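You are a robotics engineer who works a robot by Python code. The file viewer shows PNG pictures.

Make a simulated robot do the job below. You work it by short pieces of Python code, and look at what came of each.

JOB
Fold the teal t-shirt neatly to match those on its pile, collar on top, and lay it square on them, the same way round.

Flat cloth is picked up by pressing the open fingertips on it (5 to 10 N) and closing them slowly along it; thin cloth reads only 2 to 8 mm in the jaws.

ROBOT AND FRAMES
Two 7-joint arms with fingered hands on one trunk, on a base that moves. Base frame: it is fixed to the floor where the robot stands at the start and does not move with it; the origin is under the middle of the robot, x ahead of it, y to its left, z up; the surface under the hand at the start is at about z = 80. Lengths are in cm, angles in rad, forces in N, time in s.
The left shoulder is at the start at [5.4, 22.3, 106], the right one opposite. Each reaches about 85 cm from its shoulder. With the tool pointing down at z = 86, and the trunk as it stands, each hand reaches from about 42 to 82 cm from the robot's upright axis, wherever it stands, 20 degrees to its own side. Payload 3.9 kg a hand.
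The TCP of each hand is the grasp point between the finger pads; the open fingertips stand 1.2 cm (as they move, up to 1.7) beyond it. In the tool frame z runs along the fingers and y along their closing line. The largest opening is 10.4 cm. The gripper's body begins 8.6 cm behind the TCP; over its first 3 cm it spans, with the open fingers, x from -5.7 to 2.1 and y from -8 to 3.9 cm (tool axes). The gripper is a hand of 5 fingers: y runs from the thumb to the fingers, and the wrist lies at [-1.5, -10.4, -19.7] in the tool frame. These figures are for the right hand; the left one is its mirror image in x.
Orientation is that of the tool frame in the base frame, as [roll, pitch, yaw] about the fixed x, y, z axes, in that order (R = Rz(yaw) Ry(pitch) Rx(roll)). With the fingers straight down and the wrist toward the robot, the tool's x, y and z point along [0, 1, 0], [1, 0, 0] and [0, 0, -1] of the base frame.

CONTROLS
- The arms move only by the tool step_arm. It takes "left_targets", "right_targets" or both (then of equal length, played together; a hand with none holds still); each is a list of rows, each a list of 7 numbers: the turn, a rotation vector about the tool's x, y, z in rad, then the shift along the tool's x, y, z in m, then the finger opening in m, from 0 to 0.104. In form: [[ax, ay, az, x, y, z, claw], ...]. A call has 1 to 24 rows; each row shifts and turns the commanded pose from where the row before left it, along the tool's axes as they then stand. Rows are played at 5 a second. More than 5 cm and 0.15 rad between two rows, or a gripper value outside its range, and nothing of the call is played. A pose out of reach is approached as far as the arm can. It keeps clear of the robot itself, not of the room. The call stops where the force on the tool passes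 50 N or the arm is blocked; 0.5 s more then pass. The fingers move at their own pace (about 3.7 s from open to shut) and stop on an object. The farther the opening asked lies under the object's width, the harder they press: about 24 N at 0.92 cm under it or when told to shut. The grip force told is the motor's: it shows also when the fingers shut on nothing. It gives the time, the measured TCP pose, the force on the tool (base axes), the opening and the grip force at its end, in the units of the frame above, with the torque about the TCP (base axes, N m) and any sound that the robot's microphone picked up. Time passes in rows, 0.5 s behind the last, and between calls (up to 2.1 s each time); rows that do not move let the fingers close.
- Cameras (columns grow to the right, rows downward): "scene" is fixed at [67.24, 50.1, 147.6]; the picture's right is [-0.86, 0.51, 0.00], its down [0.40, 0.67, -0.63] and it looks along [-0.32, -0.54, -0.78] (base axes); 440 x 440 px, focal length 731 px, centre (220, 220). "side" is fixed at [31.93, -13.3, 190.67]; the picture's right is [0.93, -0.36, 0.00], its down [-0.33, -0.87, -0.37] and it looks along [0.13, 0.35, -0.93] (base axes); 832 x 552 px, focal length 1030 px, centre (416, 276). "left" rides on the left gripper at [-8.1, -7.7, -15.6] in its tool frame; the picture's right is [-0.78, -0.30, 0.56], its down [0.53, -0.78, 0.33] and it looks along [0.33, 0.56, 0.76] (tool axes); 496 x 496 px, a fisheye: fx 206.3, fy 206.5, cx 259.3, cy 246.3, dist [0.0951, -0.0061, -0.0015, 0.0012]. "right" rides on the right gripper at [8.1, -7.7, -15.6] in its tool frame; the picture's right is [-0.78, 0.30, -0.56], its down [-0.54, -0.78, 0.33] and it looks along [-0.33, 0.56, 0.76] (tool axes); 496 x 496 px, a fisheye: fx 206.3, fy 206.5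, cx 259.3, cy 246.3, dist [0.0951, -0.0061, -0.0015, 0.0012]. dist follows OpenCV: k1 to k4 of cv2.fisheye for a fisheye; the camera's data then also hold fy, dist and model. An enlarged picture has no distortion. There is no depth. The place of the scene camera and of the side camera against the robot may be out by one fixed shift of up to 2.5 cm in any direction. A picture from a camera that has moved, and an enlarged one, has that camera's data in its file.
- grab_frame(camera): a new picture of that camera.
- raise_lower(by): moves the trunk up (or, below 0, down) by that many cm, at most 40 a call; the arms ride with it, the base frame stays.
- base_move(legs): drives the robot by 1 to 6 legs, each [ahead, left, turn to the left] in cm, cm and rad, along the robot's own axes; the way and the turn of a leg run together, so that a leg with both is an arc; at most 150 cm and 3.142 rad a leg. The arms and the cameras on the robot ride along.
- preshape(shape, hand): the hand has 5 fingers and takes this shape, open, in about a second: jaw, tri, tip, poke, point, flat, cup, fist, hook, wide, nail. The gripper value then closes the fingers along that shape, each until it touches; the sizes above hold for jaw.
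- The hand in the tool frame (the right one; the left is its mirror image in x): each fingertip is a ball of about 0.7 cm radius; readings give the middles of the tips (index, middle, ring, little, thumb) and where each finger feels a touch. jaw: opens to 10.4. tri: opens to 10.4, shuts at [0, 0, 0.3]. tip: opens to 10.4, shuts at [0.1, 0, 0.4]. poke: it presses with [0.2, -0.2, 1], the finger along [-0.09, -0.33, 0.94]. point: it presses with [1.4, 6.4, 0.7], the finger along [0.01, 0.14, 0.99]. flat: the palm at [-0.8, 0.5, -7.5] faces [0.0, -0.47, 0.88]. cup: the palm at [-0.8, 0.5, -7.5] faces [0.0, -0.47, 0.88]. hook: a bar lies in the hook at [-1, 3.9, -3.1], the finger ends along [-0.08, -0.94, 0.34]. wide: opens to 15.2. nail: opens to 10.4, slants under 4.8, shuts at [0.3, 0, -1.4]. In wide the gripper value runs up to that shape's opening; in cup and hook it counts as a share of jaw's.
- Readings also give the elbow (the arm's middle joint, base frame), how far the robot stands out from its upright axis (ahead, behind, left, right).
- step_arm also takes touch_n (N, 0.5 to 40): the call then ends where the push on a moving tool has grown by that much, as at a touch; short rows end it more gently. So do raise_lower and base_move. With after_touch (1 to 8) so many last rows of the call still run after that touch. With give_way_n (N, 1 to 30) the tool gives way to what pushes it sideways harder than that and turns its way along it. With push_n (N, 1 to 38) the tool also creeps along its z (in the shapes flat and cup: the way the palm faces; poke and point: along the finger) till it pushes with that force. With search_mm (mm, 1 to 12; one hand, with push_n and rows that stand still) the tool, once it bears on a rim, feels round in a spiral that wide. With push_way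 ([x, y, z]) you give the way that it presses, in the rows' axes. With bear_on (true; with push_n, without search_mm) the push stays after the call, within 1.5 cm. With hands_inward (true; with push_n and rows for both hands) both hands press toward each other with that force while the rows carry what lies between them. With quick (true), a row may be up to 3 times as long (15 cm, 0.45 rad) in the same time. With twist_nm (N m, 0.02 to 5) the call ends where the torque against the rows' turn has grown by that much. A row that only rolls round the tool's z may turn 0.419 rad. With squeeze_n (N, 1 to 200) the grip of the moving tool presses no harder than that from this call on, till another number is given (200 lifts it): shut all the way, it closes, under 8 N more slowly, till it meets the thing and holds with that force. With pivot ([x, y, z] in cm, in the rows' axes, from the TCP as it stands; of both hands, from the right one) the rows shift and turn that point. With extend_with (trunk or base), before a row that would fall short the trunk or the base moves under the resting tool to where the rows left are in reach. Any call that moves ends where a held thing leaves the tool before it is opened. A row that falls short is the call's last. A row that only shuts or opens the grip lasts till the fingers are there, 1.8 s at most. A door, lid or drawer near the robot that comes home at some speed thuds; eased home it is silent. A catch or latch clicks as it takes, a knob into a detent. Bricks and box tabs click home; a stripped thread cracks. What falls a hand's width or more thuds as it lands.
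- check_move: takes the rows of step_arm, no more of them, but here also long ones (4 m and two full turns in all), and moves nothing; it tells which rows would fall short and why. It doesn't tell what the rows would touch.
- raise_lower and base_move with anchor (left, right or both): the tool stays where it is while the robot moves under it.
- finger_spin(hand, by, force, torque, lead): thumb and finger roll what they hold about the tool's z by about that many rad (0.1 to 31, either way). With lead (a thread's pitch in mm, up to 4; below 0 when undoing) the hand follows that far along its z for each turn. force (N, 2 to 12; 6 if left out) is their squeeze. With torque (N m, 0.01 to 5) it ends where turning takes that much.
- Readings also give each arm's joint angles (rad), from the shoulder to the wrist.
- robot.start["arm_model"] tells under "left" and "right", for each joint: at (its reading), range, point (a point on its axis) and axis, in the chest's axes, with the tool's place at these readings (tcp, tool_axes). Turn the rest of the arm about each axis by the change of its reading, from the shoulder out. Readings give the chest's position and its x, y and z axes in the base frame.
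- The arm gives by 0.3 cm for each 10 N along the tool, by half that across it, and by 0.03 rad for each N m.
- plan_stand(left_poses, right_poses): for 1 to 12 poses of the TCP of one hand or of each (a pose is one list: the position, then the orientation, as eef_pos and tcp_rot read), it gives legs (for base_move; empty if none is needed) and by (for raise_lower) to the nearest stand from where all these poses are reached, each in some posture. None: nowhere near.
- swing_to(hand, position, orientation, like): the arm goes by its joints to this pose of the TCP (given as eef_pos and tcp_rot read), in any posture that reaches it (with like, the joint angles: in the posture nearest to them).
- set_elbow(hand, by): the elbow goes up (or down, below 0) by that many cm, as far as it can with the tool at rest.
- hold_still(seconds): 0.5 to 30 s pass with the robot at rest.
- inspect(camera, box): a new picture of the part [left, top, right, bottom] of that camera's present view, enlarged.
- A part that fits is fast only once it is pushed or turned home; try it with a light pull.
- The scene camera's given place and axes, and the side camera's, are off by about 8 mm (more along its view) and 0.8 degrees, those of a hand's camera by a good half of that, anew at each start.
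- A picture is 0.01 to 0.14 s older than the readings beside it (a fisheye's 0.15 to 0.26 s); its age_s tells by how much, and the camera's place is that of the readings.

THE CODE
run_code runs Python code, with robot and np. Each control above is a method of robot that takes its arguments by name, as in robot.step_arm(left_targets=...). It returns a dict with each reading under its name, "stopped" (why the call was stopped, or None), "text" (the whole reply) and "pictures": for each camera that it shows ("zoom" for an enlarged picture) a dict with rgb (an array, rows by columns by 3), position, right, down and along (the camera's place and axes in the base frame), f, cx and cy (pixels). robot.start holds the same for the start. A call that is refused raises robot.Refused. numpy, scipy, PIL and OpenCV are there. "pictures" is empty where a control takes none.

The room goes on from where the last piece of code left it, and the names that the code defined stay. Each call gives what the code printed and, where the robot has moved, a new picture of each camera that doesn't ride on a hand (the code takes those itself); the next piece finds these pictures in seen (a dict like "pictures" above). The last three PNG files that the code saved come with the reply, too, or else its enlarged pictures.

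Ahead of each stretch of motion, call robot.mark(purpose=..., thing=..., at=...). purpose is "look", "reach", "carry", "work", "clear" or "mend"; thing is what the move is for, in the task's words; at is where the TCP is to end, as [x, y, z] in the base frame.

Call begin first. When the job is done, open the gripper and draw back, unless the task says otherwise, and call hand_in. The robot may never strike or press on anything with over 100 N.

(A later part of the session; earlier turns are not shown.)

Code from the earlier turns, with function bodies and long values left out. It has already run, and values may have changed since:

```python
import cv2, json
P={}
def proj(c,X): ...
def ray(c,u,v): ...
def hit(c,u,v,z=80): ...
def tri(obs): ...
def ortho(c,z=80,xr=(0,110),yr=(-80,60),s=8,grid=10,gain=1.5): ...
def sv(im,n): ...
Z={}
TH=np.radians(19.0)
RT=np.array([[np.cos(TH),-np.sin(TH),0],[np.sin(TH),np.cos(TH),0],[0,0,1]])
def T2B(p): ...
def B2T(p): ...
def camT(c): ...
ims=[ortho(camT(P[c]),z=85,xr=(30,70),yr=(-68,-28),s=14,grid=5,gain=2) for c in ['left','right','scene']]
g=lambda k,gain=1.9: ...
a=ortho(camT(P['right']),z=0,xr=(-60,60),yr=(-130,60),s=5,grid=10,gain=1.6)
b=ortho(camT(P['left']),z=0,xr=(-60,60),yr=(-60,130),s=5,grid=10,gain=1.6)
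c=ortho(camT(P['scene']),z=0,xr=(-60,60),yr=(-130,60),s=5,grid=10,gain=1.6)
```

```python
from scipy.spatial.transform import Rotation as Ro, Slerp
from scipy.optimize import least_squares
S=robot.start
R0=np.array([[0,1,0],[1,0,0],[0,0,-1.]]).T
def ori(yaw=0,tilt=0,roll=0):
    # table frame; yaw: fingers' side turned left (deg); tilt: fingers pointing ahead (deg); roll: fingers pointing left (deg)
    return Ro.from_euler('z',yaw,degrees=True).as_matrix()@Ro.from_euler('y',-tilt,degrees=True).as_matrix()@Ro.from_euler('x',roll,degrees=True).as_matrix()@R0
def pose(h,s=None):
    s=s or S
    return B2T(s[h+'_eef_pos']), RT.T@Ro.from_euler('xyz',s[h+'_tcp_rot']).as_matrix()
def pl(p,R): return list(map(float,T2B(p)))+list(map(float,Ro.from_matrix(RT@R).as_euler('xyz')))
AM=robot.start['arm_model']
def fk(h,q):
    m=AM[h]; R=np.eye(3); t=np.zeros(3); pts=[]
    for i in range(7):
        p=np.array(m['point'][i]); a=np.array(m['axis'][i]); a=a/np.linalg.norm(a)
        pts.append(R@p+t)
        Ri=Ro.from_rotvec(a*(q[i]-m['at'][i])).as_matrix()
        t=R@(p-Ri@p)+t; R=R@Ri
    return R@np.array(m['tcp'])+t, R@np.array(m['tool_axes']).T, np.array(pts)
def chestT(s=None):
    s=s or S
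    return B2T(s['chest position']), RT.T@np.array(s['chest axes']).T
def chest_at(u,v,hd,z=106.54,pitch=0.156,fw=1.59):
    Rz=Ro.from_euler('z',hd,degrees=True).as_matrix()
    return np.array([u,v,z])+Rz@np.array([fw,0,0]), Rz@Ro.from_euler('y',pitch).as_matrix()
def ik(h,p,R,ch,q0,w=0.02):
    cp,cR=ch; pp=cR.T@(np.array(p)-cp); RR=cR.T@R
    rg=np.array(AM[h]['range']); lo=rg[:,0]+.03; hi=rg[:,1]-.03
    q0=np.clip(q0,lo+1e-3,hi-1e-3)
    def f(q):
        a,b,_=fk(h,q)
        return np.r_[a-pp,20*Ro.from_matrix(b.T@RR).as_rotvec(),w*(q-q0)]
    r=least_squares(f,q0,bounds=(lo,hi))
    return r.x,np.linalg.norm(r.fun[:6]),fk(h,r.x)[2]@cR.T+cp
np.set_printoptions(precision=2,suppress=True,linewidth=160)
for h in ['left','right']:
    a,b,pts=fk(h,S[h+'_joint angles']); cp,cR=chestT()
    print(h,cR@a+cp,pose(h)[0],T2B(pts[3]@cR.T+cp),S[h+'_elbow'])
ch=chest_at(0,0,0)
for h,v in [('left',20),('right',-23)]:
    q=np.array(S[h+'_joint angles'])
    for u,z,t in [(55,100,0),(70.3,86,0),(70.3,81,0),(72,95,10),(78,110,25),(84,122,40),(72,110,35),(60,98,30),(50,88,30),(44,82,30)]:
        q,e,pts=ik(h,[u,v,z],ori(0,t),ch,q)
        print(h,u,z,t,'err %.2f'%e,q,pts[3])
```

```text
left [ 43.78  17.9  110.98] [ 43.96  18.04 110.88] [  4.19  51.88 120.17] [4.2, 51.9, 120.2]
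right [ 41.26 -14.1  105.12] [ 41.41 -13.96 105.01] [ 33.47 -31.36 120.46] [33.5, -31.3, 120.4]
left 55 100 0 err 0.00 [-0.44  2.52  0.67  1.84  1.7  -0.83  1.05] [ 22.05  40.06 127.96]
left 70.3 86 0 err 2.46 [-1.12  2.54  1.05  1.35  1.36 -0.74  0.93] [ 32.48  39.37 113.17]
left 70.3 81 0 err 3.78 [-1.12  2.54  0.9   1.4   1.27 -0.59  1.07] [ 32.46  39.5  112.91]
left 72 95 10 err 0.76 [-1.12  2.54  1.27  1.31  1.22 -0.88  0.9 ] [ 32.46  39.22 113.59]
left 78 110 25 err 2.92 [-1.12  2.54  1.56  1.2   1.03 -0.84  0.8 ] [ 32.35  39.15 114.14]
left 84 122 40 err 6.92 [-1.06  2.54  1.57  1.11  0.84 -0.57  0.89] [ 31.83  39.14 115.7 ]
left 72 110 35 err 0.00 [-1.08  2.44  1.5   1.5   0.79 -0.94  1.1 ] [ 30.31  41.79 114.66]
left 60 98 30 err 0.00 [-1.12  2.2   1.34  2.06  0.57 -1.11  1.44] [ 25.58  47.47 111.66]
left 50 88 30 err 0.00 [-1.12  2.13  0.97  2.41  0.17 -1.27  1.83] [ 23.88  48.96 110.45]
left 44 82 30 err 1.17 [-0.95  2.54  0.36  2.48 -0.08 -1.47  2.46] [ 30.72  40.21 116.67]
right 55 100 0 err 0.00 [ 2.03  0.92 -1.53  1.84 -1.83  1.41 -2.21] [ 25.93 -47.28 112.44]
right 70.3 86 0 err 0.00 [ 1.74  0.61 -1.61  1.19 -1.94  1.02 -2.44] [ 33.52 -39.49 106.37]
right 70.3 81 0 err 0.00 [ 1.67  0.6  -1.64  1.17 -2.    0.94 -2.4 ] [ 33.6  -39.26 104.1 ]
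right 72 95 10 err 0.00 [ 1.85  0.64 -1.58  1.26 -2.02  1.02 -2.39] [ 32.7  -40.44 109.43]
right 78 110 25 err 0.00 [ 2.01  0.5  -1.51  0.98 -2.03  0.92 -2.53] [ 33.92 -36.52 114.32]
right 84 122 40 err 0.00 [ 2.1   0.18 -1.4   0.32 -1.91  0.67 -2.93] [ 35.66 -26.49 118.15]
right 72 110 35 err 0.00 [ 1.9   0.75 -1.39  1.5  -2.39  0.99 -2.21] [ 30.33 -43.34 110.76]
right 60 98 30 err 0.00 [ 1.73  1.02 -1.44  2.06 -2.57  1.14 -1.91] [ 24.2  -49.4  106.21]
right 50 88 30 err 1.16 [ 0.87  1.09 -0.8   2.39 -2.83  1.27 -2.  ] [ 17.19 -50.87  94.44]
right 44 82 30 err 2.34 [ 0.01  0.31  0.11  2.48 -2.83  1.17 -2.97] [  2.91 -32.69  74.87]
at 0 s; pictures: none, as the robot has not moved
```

```python
rng=np.random.default_rng(0)
def margin(h,q):
    rg=np.array(AM[h]['range']); return float(np.min(np.minimum(q-rg[:,0],rg[:,1]-q)))
def sols(h,p,R,ch,n=40):
    rg=np.array(AM[h]['range']); out=[]
    for i in range(n):
        q,e,pts=ik(h,p,R,ch,rng.uniform(rg[:,0],rg[:,1]),w=0.005)
        if e<0.1: out.append((margin(h,q),q,pts[3]))
    return sorted(out,key=lambda a:-a[0])
for h,v in [('left',20),('right',-23)]:
    for m,q,e in sols(h,[70.3,v,84],ori(),ch)[:14]: print(h,'%.2f'%m,q,e)
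print(robot.plan_stand(left_poses=[pl([70.3,20,81],ori()),pl([82,20,121],ori(0,40)),pl([45,20,82],ori(0,25))],right_poses=[pl([70.3,-23,81],ori()),pl([82,-23,121],ori(0,40)),pl([45,-23,82],ori(0,25))])['text'])
```

```text
left 0.91 [ 1.61  0.55 -1.42  1.19  1.04 -1.1   0.72] [ 34.22  37.64 102.83]
left 0.80 [ 1.47  0.52 -1.16  1.19  0.89 -1.21  0.64] [34.07 36.79 99.31]
left 0.76 [ 1.81  0.54 -1.8   1.19  1.25 -0.93  0.81] [ 34.44  37.45 107.97]
left 0.71 [ 1.35  0.45 -0.91  1.19  0.73 -1.3   0.54] [33.91 35.13 96.02]
left 0.68 [ 1.82  0.54 -1.83  1.19 -1.88  0.91 -2.33] [ 34.45  37.38 108.29]
left 0.64 [ 1.27  0.39 -0.74  1.19  0.61 -1.36  0.46] [33.8  33.44 93.89]
left 0.64 [ 1.87  0.53 -1.93  1.19 -1.81  0.86 -2.31] [ 34.5   37.   109.67]
left 0.63 [ 1.25  0.37 -0.68  1.19  0.57 -1.38  0.43] [33.76 32.83 93.27]
left 0.50 [ 1.47  0.52 -1.17  1.19 -2.25  1.2  -2.5 ] [34.07 36.85 99.48]
left 0.43 [ 1.12  0.02 -0.06  1.19  0.04 -1.5   0.05] [33.46 22.85 88.9 ]
left 0.39 [ 1.12 -0.01 -0.01  1.19 -0.01 -1.5   0.01] [33.45 21.81 88.86]
left 0.38 [ 2.    0.47 -2.18  1.19 -1.65  0.73 -2.28] [ 34.62  35.5  112.99]
left 0.15 [ 1.19  0.28 -0.5   1.19 -2.72  1.44 -2.81] [33.65 30.38 91.36]
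left 0.03 [ 2.14 -0.36  2.54  1.19 -1.81 -0.53 -0.81] [ 34.51  11.57 117.06]
right 0.75 [ 1.38  0.53 -0.99  1.19  0.81 -1.25  0.53] [ 33.27 -37.52  97.18]
right 0.70 [ 1.84  0.59 -1.87  1.19  1.31 -0.88  0.76] [ 33.69 -38.99 108.66]
right 0.67 [ 1.86  0.58 -1.9   1.19  1.33 -0.86  0.77] [ 33.71 -38.88 109.05]
right 0.63 [ 1.86  0.58 -1.9   1.19 -1.81  0.86 -2.37] [ 33.71 -38.86 109.11]
right 0.56 [ 1.16  0.28 -0.38  1.19  0.38 -1.45  0.23] [ 33.26 -30.67  90.55]
right 0.54 [ 1.15  0.24 -0.32  1.19  0.33 -1.46  0.2 ] [ 33.28 -29.74  90.12]
right 0.53 [ 1.14  0.21 -0.26  1.19  0.28 -1.48  0.16] [ 33.3  -28.67  89.71]
right 0.50 [ 1.94  0.55 -2.06  1.19 -1.71  0.78 -2.35] [ 33.83 -38.12 111.18]
right 0.50 [ 1.94  0.55 -2.07  1.19  1.43 -0.78  0.79] [ 33.83 -38.11 111.22]
right 0.49 [ 1.95  0.55 -2.08  1.19 -1.7   0.77 -2.35] [ 33.84 -38.03 111.4 ]
right 0.48 [ 1.12  0.08 -0.06  1.19  0.1  -1.5   0.02] [ 33.41 -25.01  88.93]
right 0.47 [ 1.96  0.54 -2.09  1.19 -1.69  0.77 -2.35] [ 33.85 -37.94 111.59]
right 0.41 [ 1.12  0.01  0.06  1.19 -0.01 -1.5  -0.06] [ 33.49 -22.75  88.87]
right 0.39 [ 1.12 -0.01  0.08  1.19 -0.03 -1.5  -0.07] [ 33.5  -22.36  88.9 ]
legs: [[22.5, -7.5, 0.0]]
by: 10.0
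at 0 s; pictures: scene, side
```

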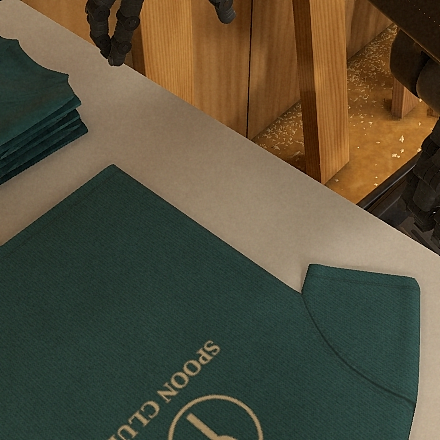

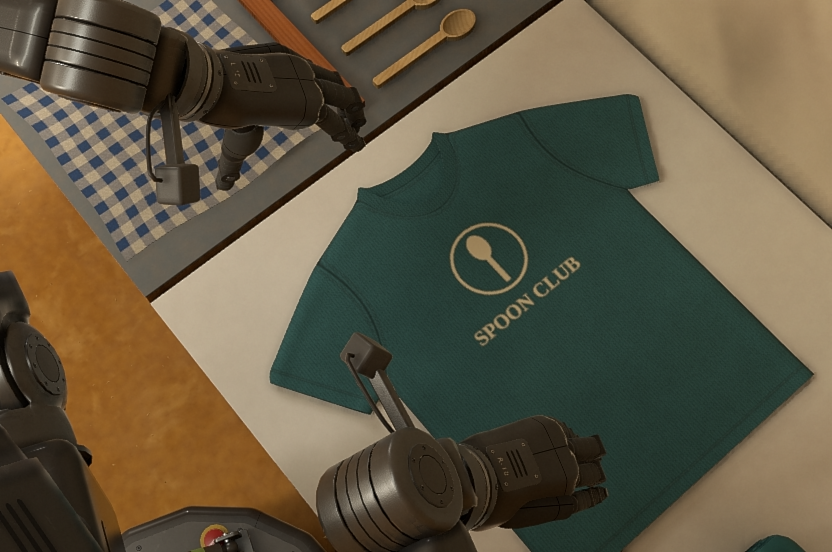

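```python
qn=np.array([1.61,0.55,-1.42,1.19,1.04,-1.1,0.72])
path=[(70.3,86,0),(70.3,81,0),(72,95,10),(78,110,25),(83,122,40),(72,110,35),(60,98,30),(50,88,30),(44,82,30),(42,90,20),(60,92,10),(77,81,10)]
for name,ch in [('0,0',chest_at(0,0,0)),('4,+10',chest_at(4,0,0,116.5))]:
  for h,v,q0 in [('left',20,qn),('right',-23,np.array([1.74,0.61,-1.61,1.19,-1.94,1.02,-2.44]))]:
    q=q0.copy()
    for u,z,t in path:
        q,e,pts=ik(h,[u,v,z],ori(0,t),ch,q)
        print(name,h,u,z,t,'err %.2f m %.2f'%(e,margin(h,q)),q,pts[3])
ch=chest_at(4,0,0,116.5)
for h,v in [('left',20),('right',-23)]:
    q1,e,_=ik(h,[68,v,95],ori(),ch,qn); q0=np.array(S[h+'_joint angles']); print(q1)
    for a in np.linspace(0,1,9):
        p,R,pts=fk(h,q0+(q1-q0)*a); print(h,ch[1]@p+ch[0],ch[1]@pts[3]+ch[0],ch[1]@R[:,2])
```

```text
0,0 left 70.3 86 0 err 0.00 m 0.88 [ 1.64  0.55 -1.41  1.19  1.06 -1.13  0.71] [ 34.3   37.66 103.74]
0,0 left 70.3 81 0 err 0.00 m 0.95 [ 1.56  0.55 -1.44  1.18  1.01 -1.05  0.74] [ 34.12  37.49 101.45]
0,0 left 72 95 10 err 0.00 m 0.88 [ 1.74  0.58 -1.37  1.26  0.99 -1.13  0.75] [ 33.9   38.52 106.81]
0,0 left 78 110 25 err 0.00 m 0.85 [ 1.92  0.45 -1.32  0.98  0.96 -1.01  0.61] [ 35.16  34.56 112.46]
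0,0 left 83 122 40 err 0.00 m 0.49 [ 2.06  0.23 -1.28  0.53  0.98 -0.75  0.41] [ 35.81  27.84 117.14]
0,0 left 72 110 35 err 0.00 m 0.95 [ 1.84  0.68 -1.3   1.5   0.69 -1.06  0.94] [ 31.81  41.38 109.67]
0,0 left 60 98 30 err 0.00 m 0.45 [ 1.65  0.94 -1.35  2.06  0.54 -1.23  1.23] [ 26.3   47.48 104.92]
0,0 left 50 88 30 err 0.00 m 0.10 [ 1.4   1.09 -1.47  2.41  0.17 -1.33  1.48] [ 21.59  50.26 100.79]
0,0 left 44 82 30 err 1.16 m 0.03 [ 0.91  1.1  -1.29  2.48 -0.16 -1.35  1.48] [17.26 50.5  94.41]
0,0 left 42 90 20 err 3.34 m 0.03 [ 1.43  1.09 -1.21  2.48  0.7  -1.52  1.31] [ 21.78  50.31 101.74]
0,0 left 60 92 10 err 0.00 m 0.65 [ 1.53  0.83 -1.2   1.86  0.83 -1.35  0.98] [ 28.69  45.02 102.19]
0,0 left 77 81 10 err 0.00 m 0.81 [ 1.47  0.41 -1.26  0.91  0.82 -0.87  0.63] [35.43 33.43 98.81]
0,0 right 70.3 86 0 err 0.00 m 0.56 [ 1.74  0.61 -1.61  1.19 -1.95  1.02 -2.44] [ 33.52 -39.49 106.36]
0,0 right 70.3 81 0 err 0.00 m 0.60 [ 1.67  0.6  -1.64  1.17 -2.    0.94 -2.4 ] [ 33.6  -39.26 104.09]
0,0 right 72 95 10 err 0.00 m 0.61 [ 1.85  0.64 -1.57  1.26 -2.02  1.02 -2.39] [ 32.7  -40.44 109.42]
0,0 right 78 110 25 err 0.00 m 0.47 [ 2.01  0.5  -1.51  0.98 -2.03  0.93 -2.53] [ 33.92 -36.52 114.31]
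0,0 right 83 122 40 err 0.00 m 0.23 [ 2.1   0.28 -1.44  0.52 -1.98  0.7  -2.77] [ 35.18 -29.62 117.91]
0,0 right 72 110 35 err 0.00 m 0.49 [ 1.94  0.75 -1.45  1.5  -2.37  0.97 -2.18] [ 30.07 -43.44 111.59]
0,0 right 60 98 30 err 0.00 m 0.29 [ 1.78  1.03 -1.5   2.06 -2.57  1.13 -1.88] [ 24.11 -49.45 107.03]
0,0 right 50 88 30 err 1.16 m 0.03 [ 0.87  1.09 -0.8   2.39 -2.83  1.27 -2.  ] [ 17.19 -50.87  94.44]
0,0 right 44 82 30 err 2.34 m 0.03 [ 0.01  0.31  0.11  2.48 -2.83  1.17 -2.97] [  2.91 -32.69  74.87]
0,0 right 42 90 20 err 3.24 m 0.03 [ 0.7   0.84 -0.32  2.48 -2.52  1.72 -2.33] [ 18.62 -46.44  87.8 ]
0,0 right 60 92 10 err 0.00 m 0.29 [ 1.07  0.59 -0.5   1.85 -2.58  1.63 -2.57] [ 28.54 -39.95  90.5 ]
0,0 right 77 81 10 err 0.00 m 0.16 [ 1.25  0.3  -0.62  0.91 -2.67  1.02 -2.84] [ 34.28 -31.1   92.82]
4,+10 left 70.3 86 0 err 0.00 m 0.99 [ 1.46  0.64 -1.47  1.37  0.89 -1.02  0.89] [ 36.1   40.02 109.02]
4,+10 left 70.3 81 0 err 0.00 m 1.01 [ 1.39  0.6  -1.49  1.3   0.83 -0.93  0.92] [ 35.98  39.16 106.78]
4,+10 left 72 95 10 err 0.00 m 0.95 [ 1.56  0.69 -1.42  1.5   0.8  -1.06  0.95] [ 35.6   41.57 111.83]
4,+10 left 78 110 25 err 0.00 m 0.99 [ 1.74  0.63 -1.35  1.37  0.76 -1.01  0.89] [ 37.07  39.89 116.72]
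4,+10 left 83 122 40 err 0.00 m 0.93 [ 1.85  0.53 -1.31  1.17  0.65 -0.86  0.85] [ 38.39  37.07 120.22]
4,+10 left 72 110 35 err 0.00 m 0.74 [ 1.64  0.81 -1.33  1.78  0.46 -1.07  1.16] [ 33.35  44.61 114.53]
4,+10 left 60 98 30 err 0.00 m 0.31 [ 1.4   1.   -1.42  2.2   0.22 -1.22  1.41] [ 27.81  48.74 110.17]
4,+10 left 50 88 30 err 0.00 m 0.12 [ 1.1   1.08 -1.58  2.39 -0.25 -1.31  1.64] [ 23.31  50.15 105.9 ]
4,+10 left 44 82 30 err 0.00 m 0.13 [ 0.9   1.08 -1.71  2.38 -0.56 -1.38  1.77] [ 20.94  50.07 103.08]
4,+10 left 42 90 20 err 4.73 m 0.03 [ 0.91  1.11 -1.26  2.48  0.12 -1.35  1.41] [ 21.13  50.64 104.59]
4,+10 left 60 92 10 err 0.00 m 0.51 [ 1.21  0.88 -1.14  2.    0.58 -1.3   1.08] [ 29.24  46.25 105.71]
4,+10 left 77 81 10 err 0.00 m 0.86 [ 1.24  0.46 -1.21  1.05  0.59 -0.8   0.78] [ 36.51  35.1  102.63]
4,+10 right 70.3 86 0 err 0.00 m 0.71 [ 1.58  0.69 -1.66  1.36 -2.15  0.91 -2.23] [ 35.71 -41.75 111.93]
4,+10 right 70.3 81 0 err 0.00 m 0.65 [ 1.5   0.66 -1.69  1.3  -2.21  0.82 -2.2 ] [ 35.9  -40.84 109.56]
4,+10 right 72 95 10 err 0.00 m 0.61 [ 1.69  0.75 -1.61  1.49 -2.25  0.95 -2.16] [ 34.7  -43.41 114.76]
4,+10 right 78 110 25 err 0.00 m 0.58 [ 1.85  0.69 -1.53  1.37 -2.29  0.91 -2.22] [ 35.71 -41.87 119.27]
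4,+10 right 83 122 40 err 0.00 m 0.48 [ 1.95  0.59 -1.49  1.16 -2.38  0.76 -2.25] [ 37.02 -39.1  122.3 ]
4,+10 right 72 110 35 err 0.00 m 0.23 [ 1.77  0.89 -1.5   1.77 -2.63  0.97 -1.93] [ 31.64 -46.62 117.07]
4,+10 right 60 98 30 err 0.71 m 0.03 [ 1.29  1.07 -1.24  2.19 -2.83  1.14 -1.86] [ 25.36 -50.35 109.08]
4,+10 right 50 88 30 err 2.69 m 0.03 [-0.02  0.33  0.07  2.36 -2.83  1.01 -2.97] [  5.87 -33.29  85.13]
4,+10 right 44 82 30 err 3.25 m 0.03 [-0.34  0.35  0.09  2.36 -2.83  0.7  -2.97] [ -3.39 -33.72  87.88]
4,+10 right 42 90 20 err 4.54 m 0.03 [ 0.    0.46  0.02  2.48 -2.83  1.33 -2.8 ] [  6.92 -36.92  86.55]
4,+10 right 60 92 10 err 0.00 m 0.03 [ 0.66  0.44 -0.27  2.   -2.83  1.56 -2.74] [ 25.55 -35.8   90.61]
4,+10 right 77 81 10 err 0.00 m 0.03 [ 0.97  0.28 -0.47  1.05 -2.83  0.94 -2.85] [ 33.78 -30.67  95.46]
[ 1.6   0.71 -1.42  1.54  0.99 -1.2   0.89]
left [ 39.59  31.01 120.99] [  8.21  51.7  130.21] [-0.  0. -1.]
left [ 42.68  35.89 119.19] [  8.1   53.69 124.97] [ 0.05 -0.16 -0.99]
left [ 46.05  39.07 115.56] [  9.58  54.75 119.84] [ 0.07 -0.29 -0.95]
left [ 49.89  39.82 110.85] [ 12.51  54.83 115.33] [ 0.07 -0.38 -0.92]
left [ 54.03  38.02 105.92] [ 16.6   53.93 111.91] [ 0.04 -0.42 -0.91]
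left [ 58.11  34.15 101.52] [ 21.43  52.1  109.89] [-0.01 -0.41 -0.91]
left [61.78 29.15 98.08] [ 26.49  49.44 109.44] [-0.05 -0.33 -0.94]
left [64.98 24.12 95.83] [ 31.3   46.05 110.55] [-0.05 -0.2  -0.98]
left [68. 20. 95.] [ 35.38  42.08 113.07] [ 0.  0. -1.]
[ 1.6   0.77 -1.42  1.53  1.01 -1.17  0.84]
right [ 47.63  -0.05 115.09] [ 37.49 -31.55 130.38] [ 0.  0. -1.]
right [ 43.04   6.99 114.16] [ 37.99 -33.22 128.05] [-0.38  0.49 -0.79]
right [ 41.53  12.35 119.48] [ 38.23 -34.86 125.71] [-0.47  0.85 -0.23]
right [ 46.37  13.71 127.05] [ 38.19 -36.46 123.37] [-0.13  0.93  0.34]
right [ 56.66   9.96 131.25] [ 37.89 -38.02 121.09] [0.46 0.7  0.54]
right [ 67.92   1.94 128.44] [ 37.33 -39.54 118.88] [0.92 0.31 0.25]
right [ 74.98  -7.92 118.89] [ 36.52 -41.02 116.78] [ 0.95 -0.02 -0.32]
right [ 74.88 -16.83 106.19] [ 35.48 -42.43 114.83] [ 0.56 -0.12 -0.82]
right [ 68. -23.  95.] [ 34.24 -43.8  113.04] [-0.  0. -1.]
at 0 s; pictures: none, as the robot has not moved
```

```python
def show(s=None):
    s=s or S
    print('t',s['time_s'],'stopped',s['stopped'])
    for h in ['left','right']:
        p,R=pose(h,s)
        print(h,p,'z',R[:,2],'y',R[:,1],'F',B2T(s[h+'_wrist_force']),'w',s[h+'_gripper_width'],'g',s[h+'_grasp_force'],'q',np.array(s[h+'_joint angles']),'el',B2T(s[h+'_elbow']))
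def mark(purpose,thing,p): robot.mark(purpose=purpose,thing=thing,at=[float(x) for x in T2B(p)])
mark('reach','teal t-shirt',[70.3,20,82])
S=robot.raise_lower(by=10); show()
S=robot.base_move(legs=[[2,0,0.338]]); show()
print(S['text'])
```

```text
t 1.9 stopped None
left [ 43.99  18.09 120.79] z [-0.  0. -1.] y [ 0.95 -0.32 -0.  ] F [ 0.38 -0.13  0.2 ] w 10.36 g 0.0 q [ 0.21  2.12  0.41  2.1   1.93 -1.23  0.71] el [ 17.29  46.82 134.4 ]
right [ 41.43 -13.93 114.97] z [ 0.  0. -1.] y [ 0.94 -0.33  0.  ] F [-0.22 -0.35  0.1 ] w 10.36 g 0.0 q [ 2.02  0.33 -1.43  1.84 -1.78  1.69 -1.66] el [ 19.34 -39.66 129.3 ]
t 3.5 stopped None
left [ 37.37  31.19 120.91] z [-0. -0. -1.] y [ 1.    0.01 -0.  ] F [-0.13 -0.06  0.3 ] w 10.36 g 0.1 q [ 0.21  2.12  0.41  2.1   1.93 -1.23  0.71] el [  2.8   49.59 134.4 ]
right [ 45.54   0.14 115.05] z [ 0. -0. -1.] y [1. 0. 0.] F [-0.28  0.1   0.  ] w 10.36 g 0.0 q [ 2.02  0.33 -1.43  1.84 -1.78  1.69 -1.67] el [ 33.31 -31.35 129.4 ]
time_s: 3.5
left_eef_pos: [25.18, 41.66, 120.91]
left_tcp_rot: [3.142, 0.0, 1.909]
left_wrist_force: [-0.1, -0.1, 0.3]
left_ft_torque: [0.0, 0.01, 0.01]
left_gripper_width: 10.36
left_grasp_force: 0.1
left_shape: jaw
left_fingertips: [[-0.61, 5.8, 0.38], [1.05, 5.91, 0.36], [2.79, 5.95, -0.02], [4.3, 5.72, -1.92], [-0.03, -5.88, 0.16]]
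left_joint angles: [0.215, 2.115, 0.41, 2.105, 1.934, -1.232, 0.71]
left_elbow: [-13.5, 47.8, 134.4]
right_eef_pos: [43.01, 14.96, 115.05]
right_tcp_rot: [-3.142, 0.002, 1.906]
right_wrist_force: [-0.3, 0.0, 0.0]
right_ft_torque: [0.0, -0.02, -0.01]
right_gripper_width: 10.36
right_grasp_force: 0.0
right_shape: jaw
right_fingertips: [[0.61, 5.86, 0.33], [-1.1, 5.91, 0.42], [-2.84, 5.83, -0.02], [-4.32, 5.64, -1.96], [0.0, -5.92, 0.22]]
right_joint angles: [2.019, 0.333, -1.428, 1.836, -1.777, 1.689, -1.665]
right_elbow: [41.7, -18.8, 129.4]
trunk travel left (down, up): [-28.3, 10.9]
robot x, y, heading: [1.97, -0.09, 0.336]
stands out: [51.0, 38.0, 58.0, 37.0]
chest position: [0.24, -0.1, 116.8]
chest axes: [[0.9431, 0.3295, -0.044], [-0.3299, 0.944, -0.0014], [0.0411, 0.0158, 0.999]]
at 3 s; pictures: scene, side
```

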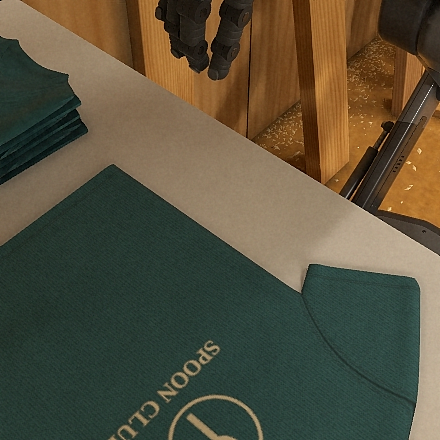

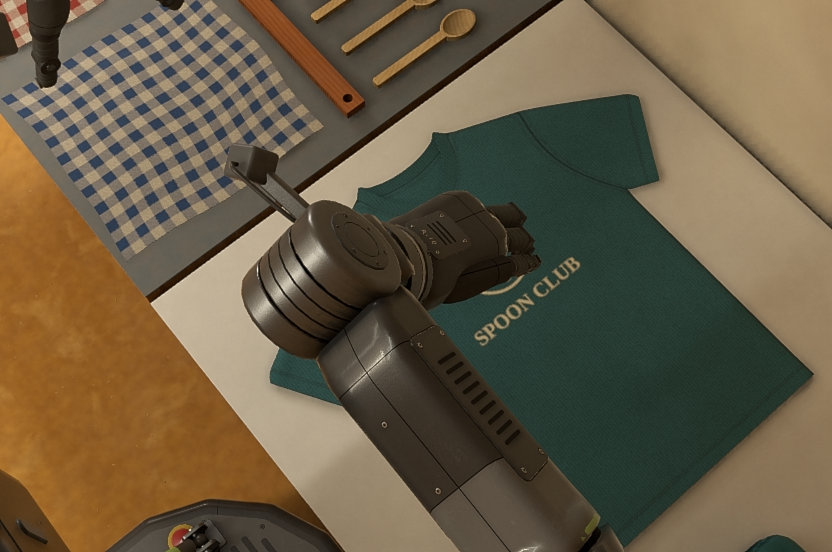

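```python
ch=chestT()
for h,v in [('left',20),('right',-23)]:
    q=qn.copy()
    for u,z,t in path:
        q,e,pts=ik(h,[u,v,z],ori(0,t),ch,q)
        print(h,u,z,t,'err %.2f m %.2f'%(e,margin(h,q)),q,pts[3])
P2={c:robot.grab_frame(camera=c)['pictures'][c] for c in ['left','right']}
def swing(h,p,R,like):
    global S
    a=pl(p,R)
    S=robot.swing_to(hand=h,position=a[:3],orientation=a[3:],like=[float(x) for x in like]); show()
mark('reach','teal t-shirt (far shoulder)',[68,20,94])
q1,e,_=ik('left',[68,20,94],ori(),ch,qn)
swing('left',[68,20,94],ori(),q1)
mark('reach','teal t-shirt (hem)',[68,-23,94])
q1,e,_=ik('right',[68,-23,94],ori(),chestT(),qn)
try: swing('right',[68,-23,94],ori(),q1)
except robot.Refused as e: print('refused',e)
```

```text
left 70.3 86 0 err 0.00 m 0.88 [ 1.38  0.47 -1.49  1.02  1.   -0.91  0.71] [ 33.21  35.33 109.89]
left 70.3 81 0 err 0.00 m 0.83 [ 1.31  0.43 -1.5   0.93  0.97 -0.82  0.71] [ 33.13  34.06 107.55]
left 72 95 10 err 0.00 m 0.95 [ 1.47  0.55 -1.45  1.19  0.88 -0.94  0.82] [ 32.62  37.61 112.89]
left 78 110 25 err 0.00 m 0.88 [ 1.65  0.48 -1.39  1.04  0.84 -0.86  0.75] [ 33.87  35.52 118.09]
left 83 122 40 err 0.00 m 0.73 [ 1.77  0.35 -1.36  0.77  0.78 -0.66  0.69] [ 34.96  31.49 122.  ]
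left 72 110 35 err 0.00 m 0.98 [ 1.54  0.7  -1.35  1.53  0.48 -0.94  1.09] [ 30.15  41.77 115.21]
left 60 98 30 err 0.00 m 0.52 [ 1.3   0.91 -1.41  1.99  0.24 -1.1   1.36] [ 24.48  46.84 110.34]
left 50 88 30 err 0.00 m 0.30 [ 1.01  1.01 -1.52  2.21 -0.17 -1.19  1.6 ] [ 19.6   48.85 106.06]
left 44 82 30 err 0.00 m 0.27 [ 0.83  1.03 -1.62  2.24 -0.45 -1.25  1.74] [ 16.99  49.08 103.45]
left 42 90 20 err 0.00 m 0.04 [ 1.05  1.12 -1.51  2.48  0.08 -1.36  1.52] [ 17.66  50.61 108.19]
left 60 92 10 err 0.00 m 0.74 [ 1.3   0.82 -1.37  1.78  0.65 -1.13  1.09] [ 26.71  44.63 109.68]
left 77 81 10 err 0.00 m 0.47 [ 1.26  0.22 -1.32  0.51  0.89 -0.58  0.5 ] [ 34.48  27.55 105.85]
right 70.3 86 0 err 0.00 m 0.93 [ 1.38  0.53 -1.48  1.04  1.02 -0.9   0.67] [ 32.74 -37.38 109.96]
right 70.3 81 0 err 0.00 m 0.89 [ 1.3   0.49 -1.49  0.95  1.   -0.8   0.67] [ 32.72 -36.12 107.64]
right 72 95 10 err 0.00 m 1.01 [ 1.47  0.61 -1.44  1.2   0.91 -0.92  0.77] [ 32.02 -39.63 112.87]
right 78 110 25 err 0.00 m 0.94 [ 1.64  0.54 -1.38  1.06  0.86 -0.84  0.71] [ 33.41 -37.55 117.91]
right 83 122 40 err 0.00 m 0.75 [ 1.77  0.4  -1.35  0.79  0.82 -0.65  0.64] [ 34.72 -33.59 121.76]
right 72 110 35 err 0.00 m 0.98 [ 1.53  0.76 -1.33  1.54  0.5  -0.9   1.05] [ 29.28 -43.73 114.96]
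right 60 98 30 err 0.00 m 0.52 [ 1.28  0.99 -1.38  2.    0.26 -1.04  1.33] [ 23.   -48.81 110.52]
right 50 88 30 err 0.00 m 0.30 [ 0.98  1.1  -1.48  2.22 -0.17 -1.12  1.61] [ 17.86 -50.83 106.95]
right 44 82 30 err 0.00 m 0.27 [ 0.79  1.11 -1.58  2.24 -0.47 -1.18  1.77] [ 15.39 -51.07 104.74]
right 42 90 20 err 0.00 m 0.03 [ 1.02  1.22 -1.47  2.48  0.08 -1.26  1.52] [ 15.26 -52.68 109.53]
right 60 92 10 err 0.00 m 0.73 [ 1.29  0.88 -1.36  1.78  0.67 -1.09  1.06] [ 25.56 -46.62 109.97]
right 77 81 10 err 0.00 m 0.50 [ 1.25  0.28 -1.31  0.54  0.92 -0.57  0.46] [ 34.32 -29.82 105.79]
t 7.7 stopped None
left [67.97 20.01 93.98] z [-0. -0. -1.] y [ 1. -0. -0.] F [ 0.13  0.06 -0.2 ] w 10.36 g 0.1 q [ 1.47  0.58 -1.4   1.26  1.   -1.11  0.75] el [ 32.19  38.52 112.8 ]
right [ 45.65   0.14 115.02] z [ 0. -0. -1.] y [1. 0. 0.] F [-0.32  0.    0.  ] w 10.36 g 0.0 q [ 2.02  0.33 -1.43  1.84 -1.78  1.69 -1.66] el [ 33.25 -31.22 129.5 ]
t 12.6 stopped None
left [67.99 19.92 94.01] z [-0. -0. -1.] y [ 1. -0. -0.] F [0.54 0.03 0.1 ] w 10.36 g 0.0 q [ 1.47  0.58 -1.4   1.26  1.   -1.11  0.75] el [ 32.19  38.52 112.9 ]
right [ 68.08 -23.07  93.89] z [-0. -0. -1.] y [ 1. -0. -0.] F [-0.38 -0.19  0.4 ] w 10.38 g 0.1 q [ 1.47  0.64 -1.41  1.26  1.03 -1.09  0.71] el [ 31.67 -40.41 113.1 ]
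at 13 s; pictures: scene, side
```

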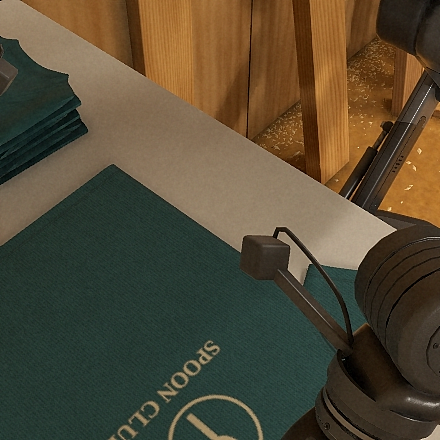

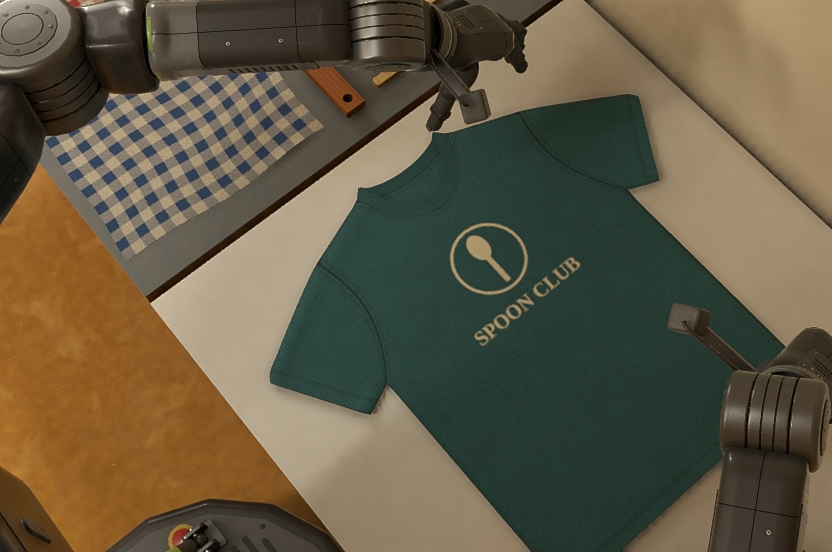

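```python
P3={c:robot.grab_frame(camera=c)['pictures'][c] for c in ['left','right','side','scene']}
def big(c,f=2,gain=1.5): return cv2.resize(np.clip(c['rgb']*gain,0,255).astype(np.uint8),None,fx=f,fy=f,interpolation=cv2.INTER_CUBIC)
sv(np.hstack([big(P3['left'],1.6),big(P3['right'],1.6)]),'a.png')
sv(np.hstack([ortho(camT(P3['left']),z=80.3,xr=(40,92),yr=(-5,32),s=16,grid=5),ortho(camT(P3['right']),z=80.3,xr=(40,92),yr=(-40,-5),s=16,grid=5)]),'b.png')
ims=[ortho(camT(c),z=85,xr=(30,70),yr=(-62,-26),s=16,grid=5,gain=2) for c in [P3['right'],P2['right']]]
sv(np.hstack(ims),'c.png')
```

```text
at 13 s; pictures: a.png, b.png, c.png
```

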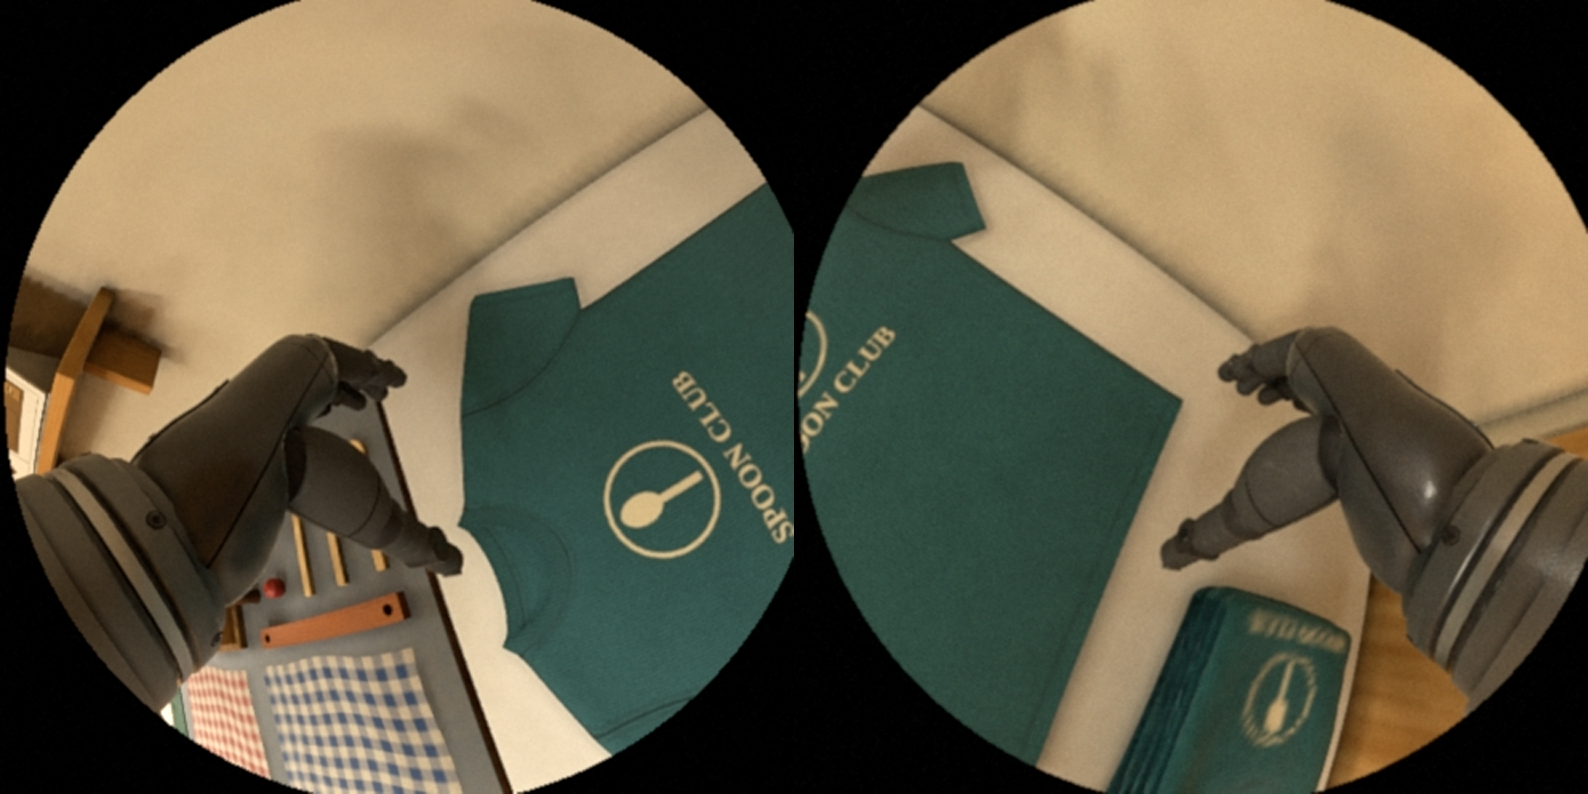

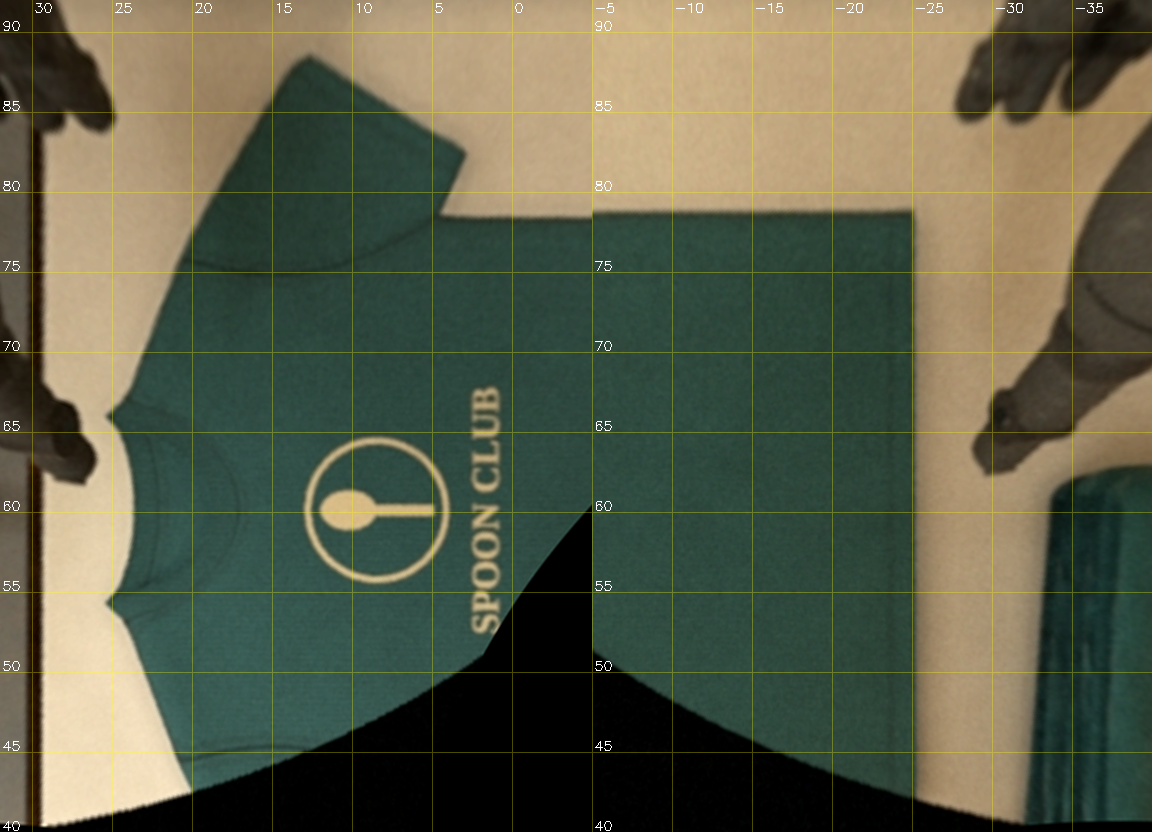

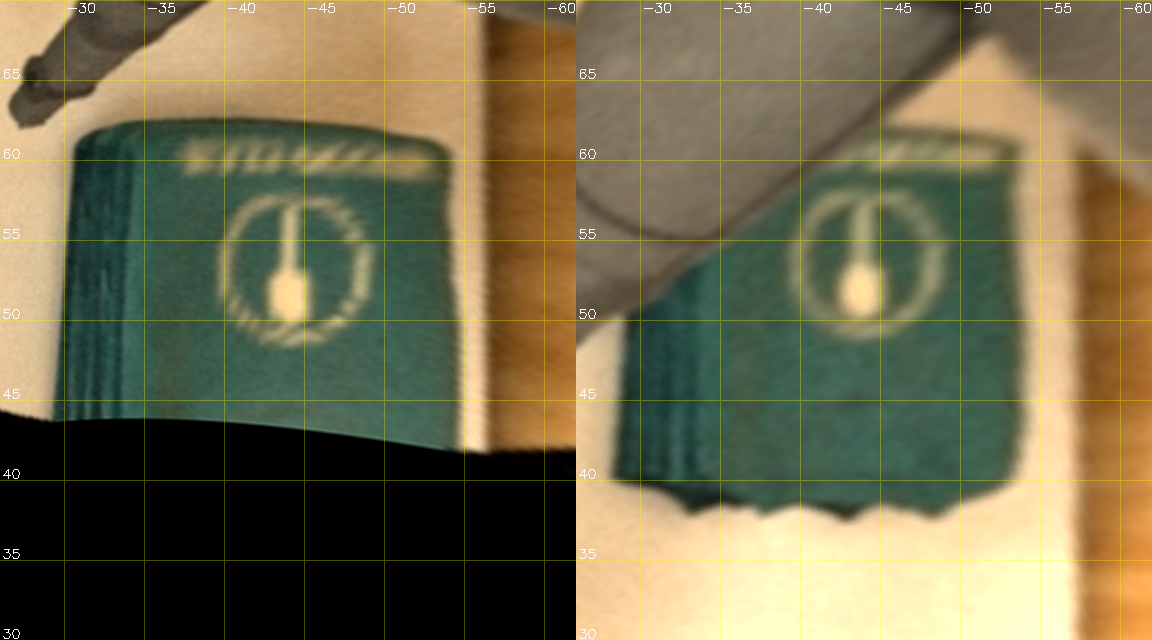

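```python
from scipy.interpolate import PchipInterpolator, CubicSpline
def torows(p,R,seq):
    rows=[]
    for p1,R1,g in seq:
        rv=Ro.from_matrix(R.T@R1).as_rotvec(); d=R.T@(np.array(p1)-p)/100
        rows.append([float(x) for x in (*rv,*d,min(max(g,0),10.4)/100)]); p,R=np.array(p1,float),R1
    return rows
def ease(n,a=.25,b=.25):
    t=(np.arange(2000)+.5)/2000
    v=np.minimum(1,np.minimum((t+.02)/max(a,1e-6),(1.02-t)/max(b,1e-6))); s=np.r_[0,np.cumsum(v)]; s/=s[-1]
    return np.interp(np.arange(1,n+1)/n,np.linspace(0,1,2001),s)
def sample(start,wps,n,knots=None,a=.25,b=.25):
    W=[start]+list(wps); ps=np.array([w[0] for w in W],float)
    if knots is None:
        d=np.linalg.norm(np.diff(ps,axis=0),axis=1)+np.array([15*Ro.from_matrix(W[i][1].T@W[i+1][1]).magnitude() for i in range(len(W)-1)])+1e-3
        knots=np.r_[0,np.cumsum(d)]
    knots=np.array(knots,float)/knots[-1]; s=np.clip(ease(n,a,b),0,1)
    pp=PchipInterpolator(knots,ps)(s); RR=Slerp(knots,Ro.from_matrix([w[1] for w in W]))(s).as_matrix(); gg=np.interp(s,knots,[w[2] for w in W])
    return list(zip(pp,RR,gg))
G={'left':10.4,'right':10.4}
def cur(h):
    p,R=pose(h); return (p,R,G[h])
def play(L=None,Rr=None,check=False,quiet=False,**kw):
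    global S
    rows={}
    for h,seq in [('left',L),('right',Rr)]:
        if seq is not None: rows[h]=torows(*pose(h),seq)
    n=len(next(iter(rows.values())))
    if check:
        k=int(np.ceil(n/24)); idx=list(range(n-1,-1,-k))[::-1]
        r=robot.check_move(**{h+'_targets':torows(*pose(h),[seq[i] for i in idx]) for h,seq in [('left',L),('right',Rr)] if seq is not None})
        print(r['text']); return
    for i in range(0,n,24):
        S=robot.step_arm(**{h+'_targets':r[i:i+24] for h,r in rows.items()},**kw)
        for h,r in rows.items(): G[h]=r[min(i+23,n-1)][6]*100
        if S['stopped']: break
    if not quiet: show()
def go(L=None,Rr=None,n=12,knots=None,a=.25,b=.25,**kw):
    play(None if L is None else sample(cur('left'),L,n,knots,a,b),None if Rr is None else sample(cur('right'),Rr,n,knots,a,b),**kw)
mark('reach','teal t-shirt (far fold line)',[70.2,20.3,81.3])
go([([70.0,20.3,87],ori(),5.2),([70.2,20.3,83],ori(),5)],[([70.2,-23,87],ori(),5.2),([70.4,-23,83],ori(),5)],n=11)
print(S['left_fingertips'],S['right_fingertips'])
def hands(n='a.png',f=1.6,gain=1.6):
    global H
    H={c:robot.grab_frame(camera=c)['pictures'][c] for c in ['left','right']}
    sv(np.hstack([big(H['left'],f,gain),big(H['right'],f,gain)]),n)
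hands()
```

```text
t 16.0 stopped None
left [70.19 20.3  82.99] z [-0. -0. -1.] y [ 1. -0. -0.] F [ 0.03 -0.22  0.3 ] w 5.02 g 0.1 q [ 1.29  0.47 -1.41  1.01  0.92 -0.89  0.69] el [ 32.64  35.19 107.6 ]
right [ 70.36 -22.84  83.11] z [ 0.  0. -1.] y [1. 0. 0.] F [-0.22  0.29  0.1 ] w 4.97 g 0.0 q [ 1.3   0.52 -1.41  1.01  0.95 -0.87  0.66] el [ 32.43 -36.97 107.8 ]
[[-0.59, 3.19, 0.42], [1.17, 3.22, 0.39], [2.71, 3.34, -0.01], [4.32, 3.5, -1.23], [-0.01, -3.35, 0.26]] [[0.55, 3.17, 0.41], [-1.12, 3.21, 0.44], [-2.75, 3.32, -0.02], [-4.19, 3.52, -1.24], [0.01, -3.29, 0.32]]
at 16 s; pictures: scene, side, a.png
```

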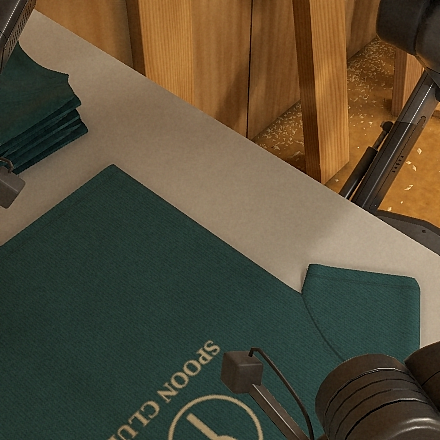

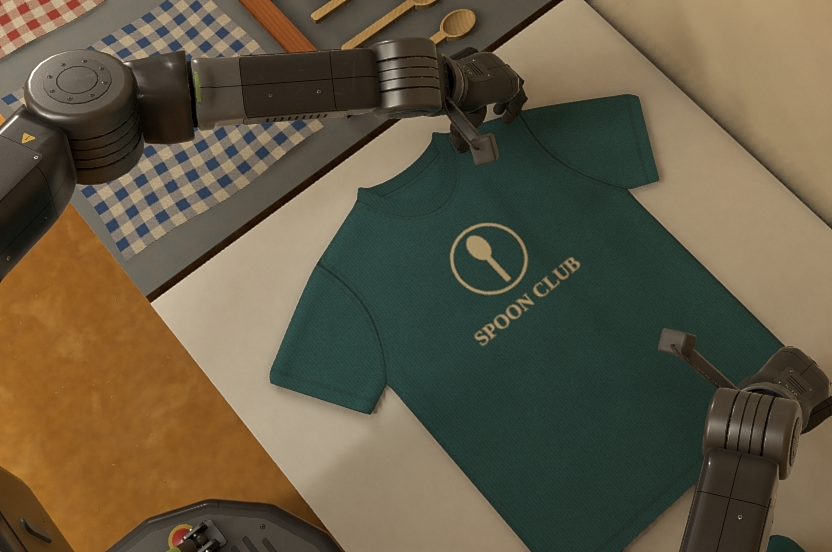

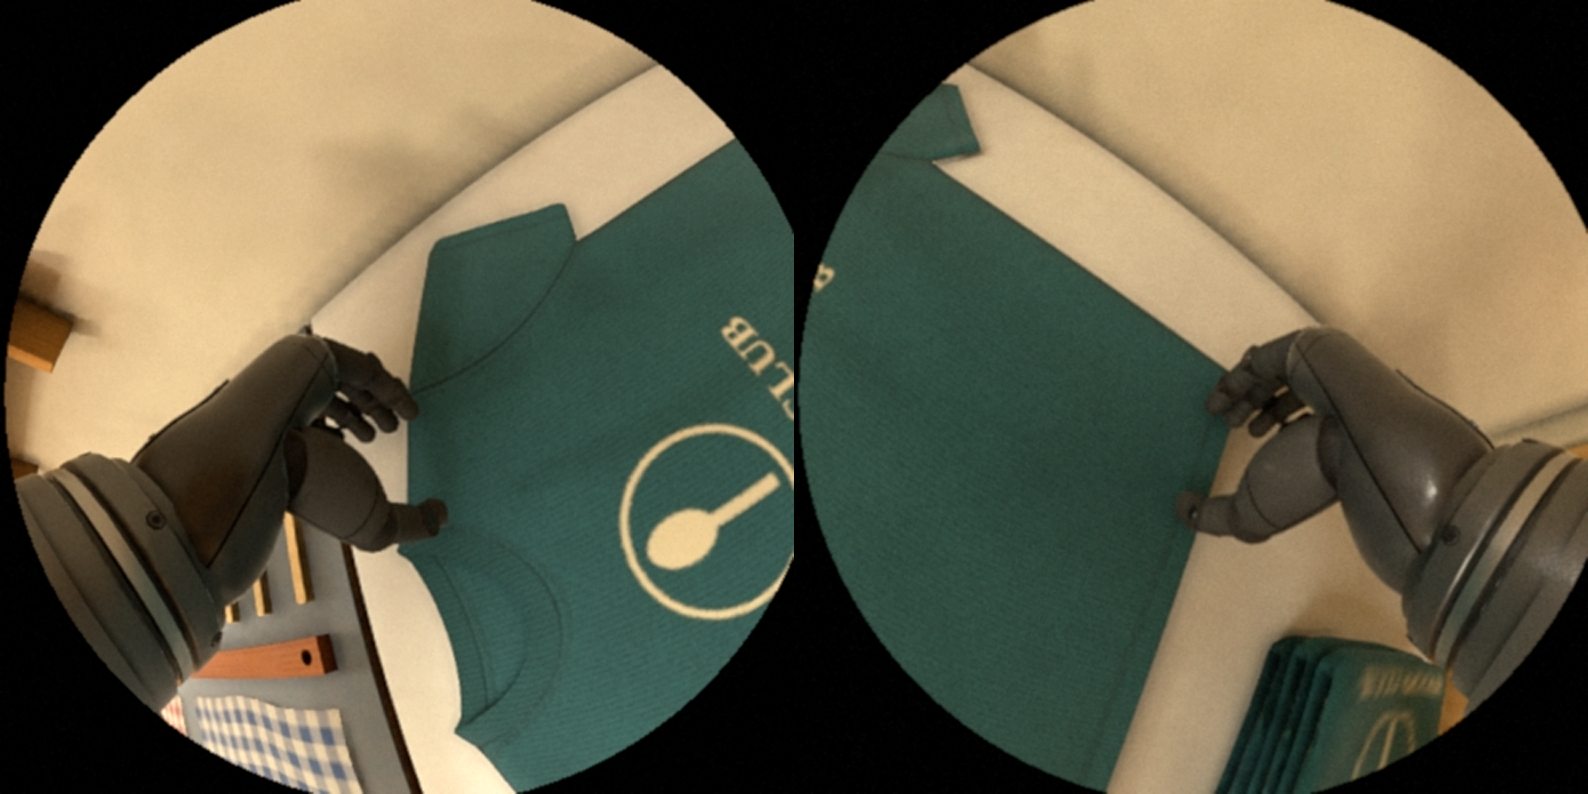

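```python
def still(gs): return [[0,0,0,0,0,0,g/100] for g in gs]
def grip(gs,hs=('left','right'),**kw):
    global S
    S=robot.step_arm(**{h+'_targets':still(gs) for h in hs},**kw)
    for h in hs: G[h]=gs[-1]
    show()
grip([5]*8,push_n=7)
print(S['text'])
hands()
```

```text
t 17.8 stopped None
left [70.24 20.31 81.36] z [ 0.01 -0.   -1.  ] y [ 1.   -0.    0.01] F [0.45 0.69 8.5 ] w 5.04 g 0.1 q [ 1.27  0.45 -1.41  0.96  0.91 -0.85  0.68] el [ 32.66  34.65 106.7 ]
right [ 70.37 -22.91  81.35] z [ 0.01  0.   -1.  ] y [1.   0.   0.01] F [ 0.09 -0.35  5.4 ] w 4.99 g 0.0 q [ 1.27  0.5  -1.41  0.97  0.94 -0.83  0.65] el [ 32.44 -36.34 106.9 ]
time_s: 17.8
left_eef_pos: [59.8, 42.07, 81.36]
left_tcp_rot: [3.136, 0.002, 1.901]
left_wrist_force: [0.2, 0.8, 8.5]
left_mean force: [0.24, 0.13, 1.31]
left_ft_torque: [-0.02, 0.1, 0.0]
left_gripper_width: 5.04
left_grasp_force: 0.1
left_shape: jaw
left_fingertips: [[-0.59, 3.19, 0.42], [1.17, 3.22, 0.39], [2.71, 3.34, -0.01], [4.32, 3.5, -1.23], [-0.01, -3.35, 0.26]]
left_joint angles: [1.267, 0.45, -1.405, 0.965, 0.911, -0.853, 0.682]
left_elbow: [19.6, 43.4, 106.7]
right_eef_pos: [73.99, 1.25, 81.35]
right_tcp_rot: [3.135, -0.004, 1.904]
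right_wrist_force: [0.2, -0.3, 5.4]
right_mean force: [-0.08, -0.13, 0.89]
right_ft_torque: [0.01, -0.03, 0.0]
right_gripper_width: 4.99
right_grasp_force: 0.0
right_shape: jaw
right_fingertips: [[0.55, 3.17, 0.41], [-1.12, 3.21, 0.44], [-2.75, 3.32, -0.02], [-4.19, 3.52, -1.24], [0.01, -3.29, 0.32]]
right_joint angles: [1.267, 0.497, -1.408, 0.97, 0.941, -0.831, 0.653]
right_elbow: [42.5, -23.8, 106.9]
left joints allow a turn about the tool's z of: [0.698, -1.047]
right joints allow a turn about the tool's z of: [1.047, -0.698]
trunk travel left (down, up): [-28.3, 10.9]
robot x, y, heading: [1.98, -0.09, 0.336]
stands out: [75.0, 38.0, 42.0, 43.0]
chest position: [0.4, -0.22, 116.89]
chest axes: [[0.9431, 0.3296, -0.0444], [-0.3299, 0.944, 0.0001], [0.042, 0.0146, 0.999]]
at 18 s; pictures: scene, side, a.png
```

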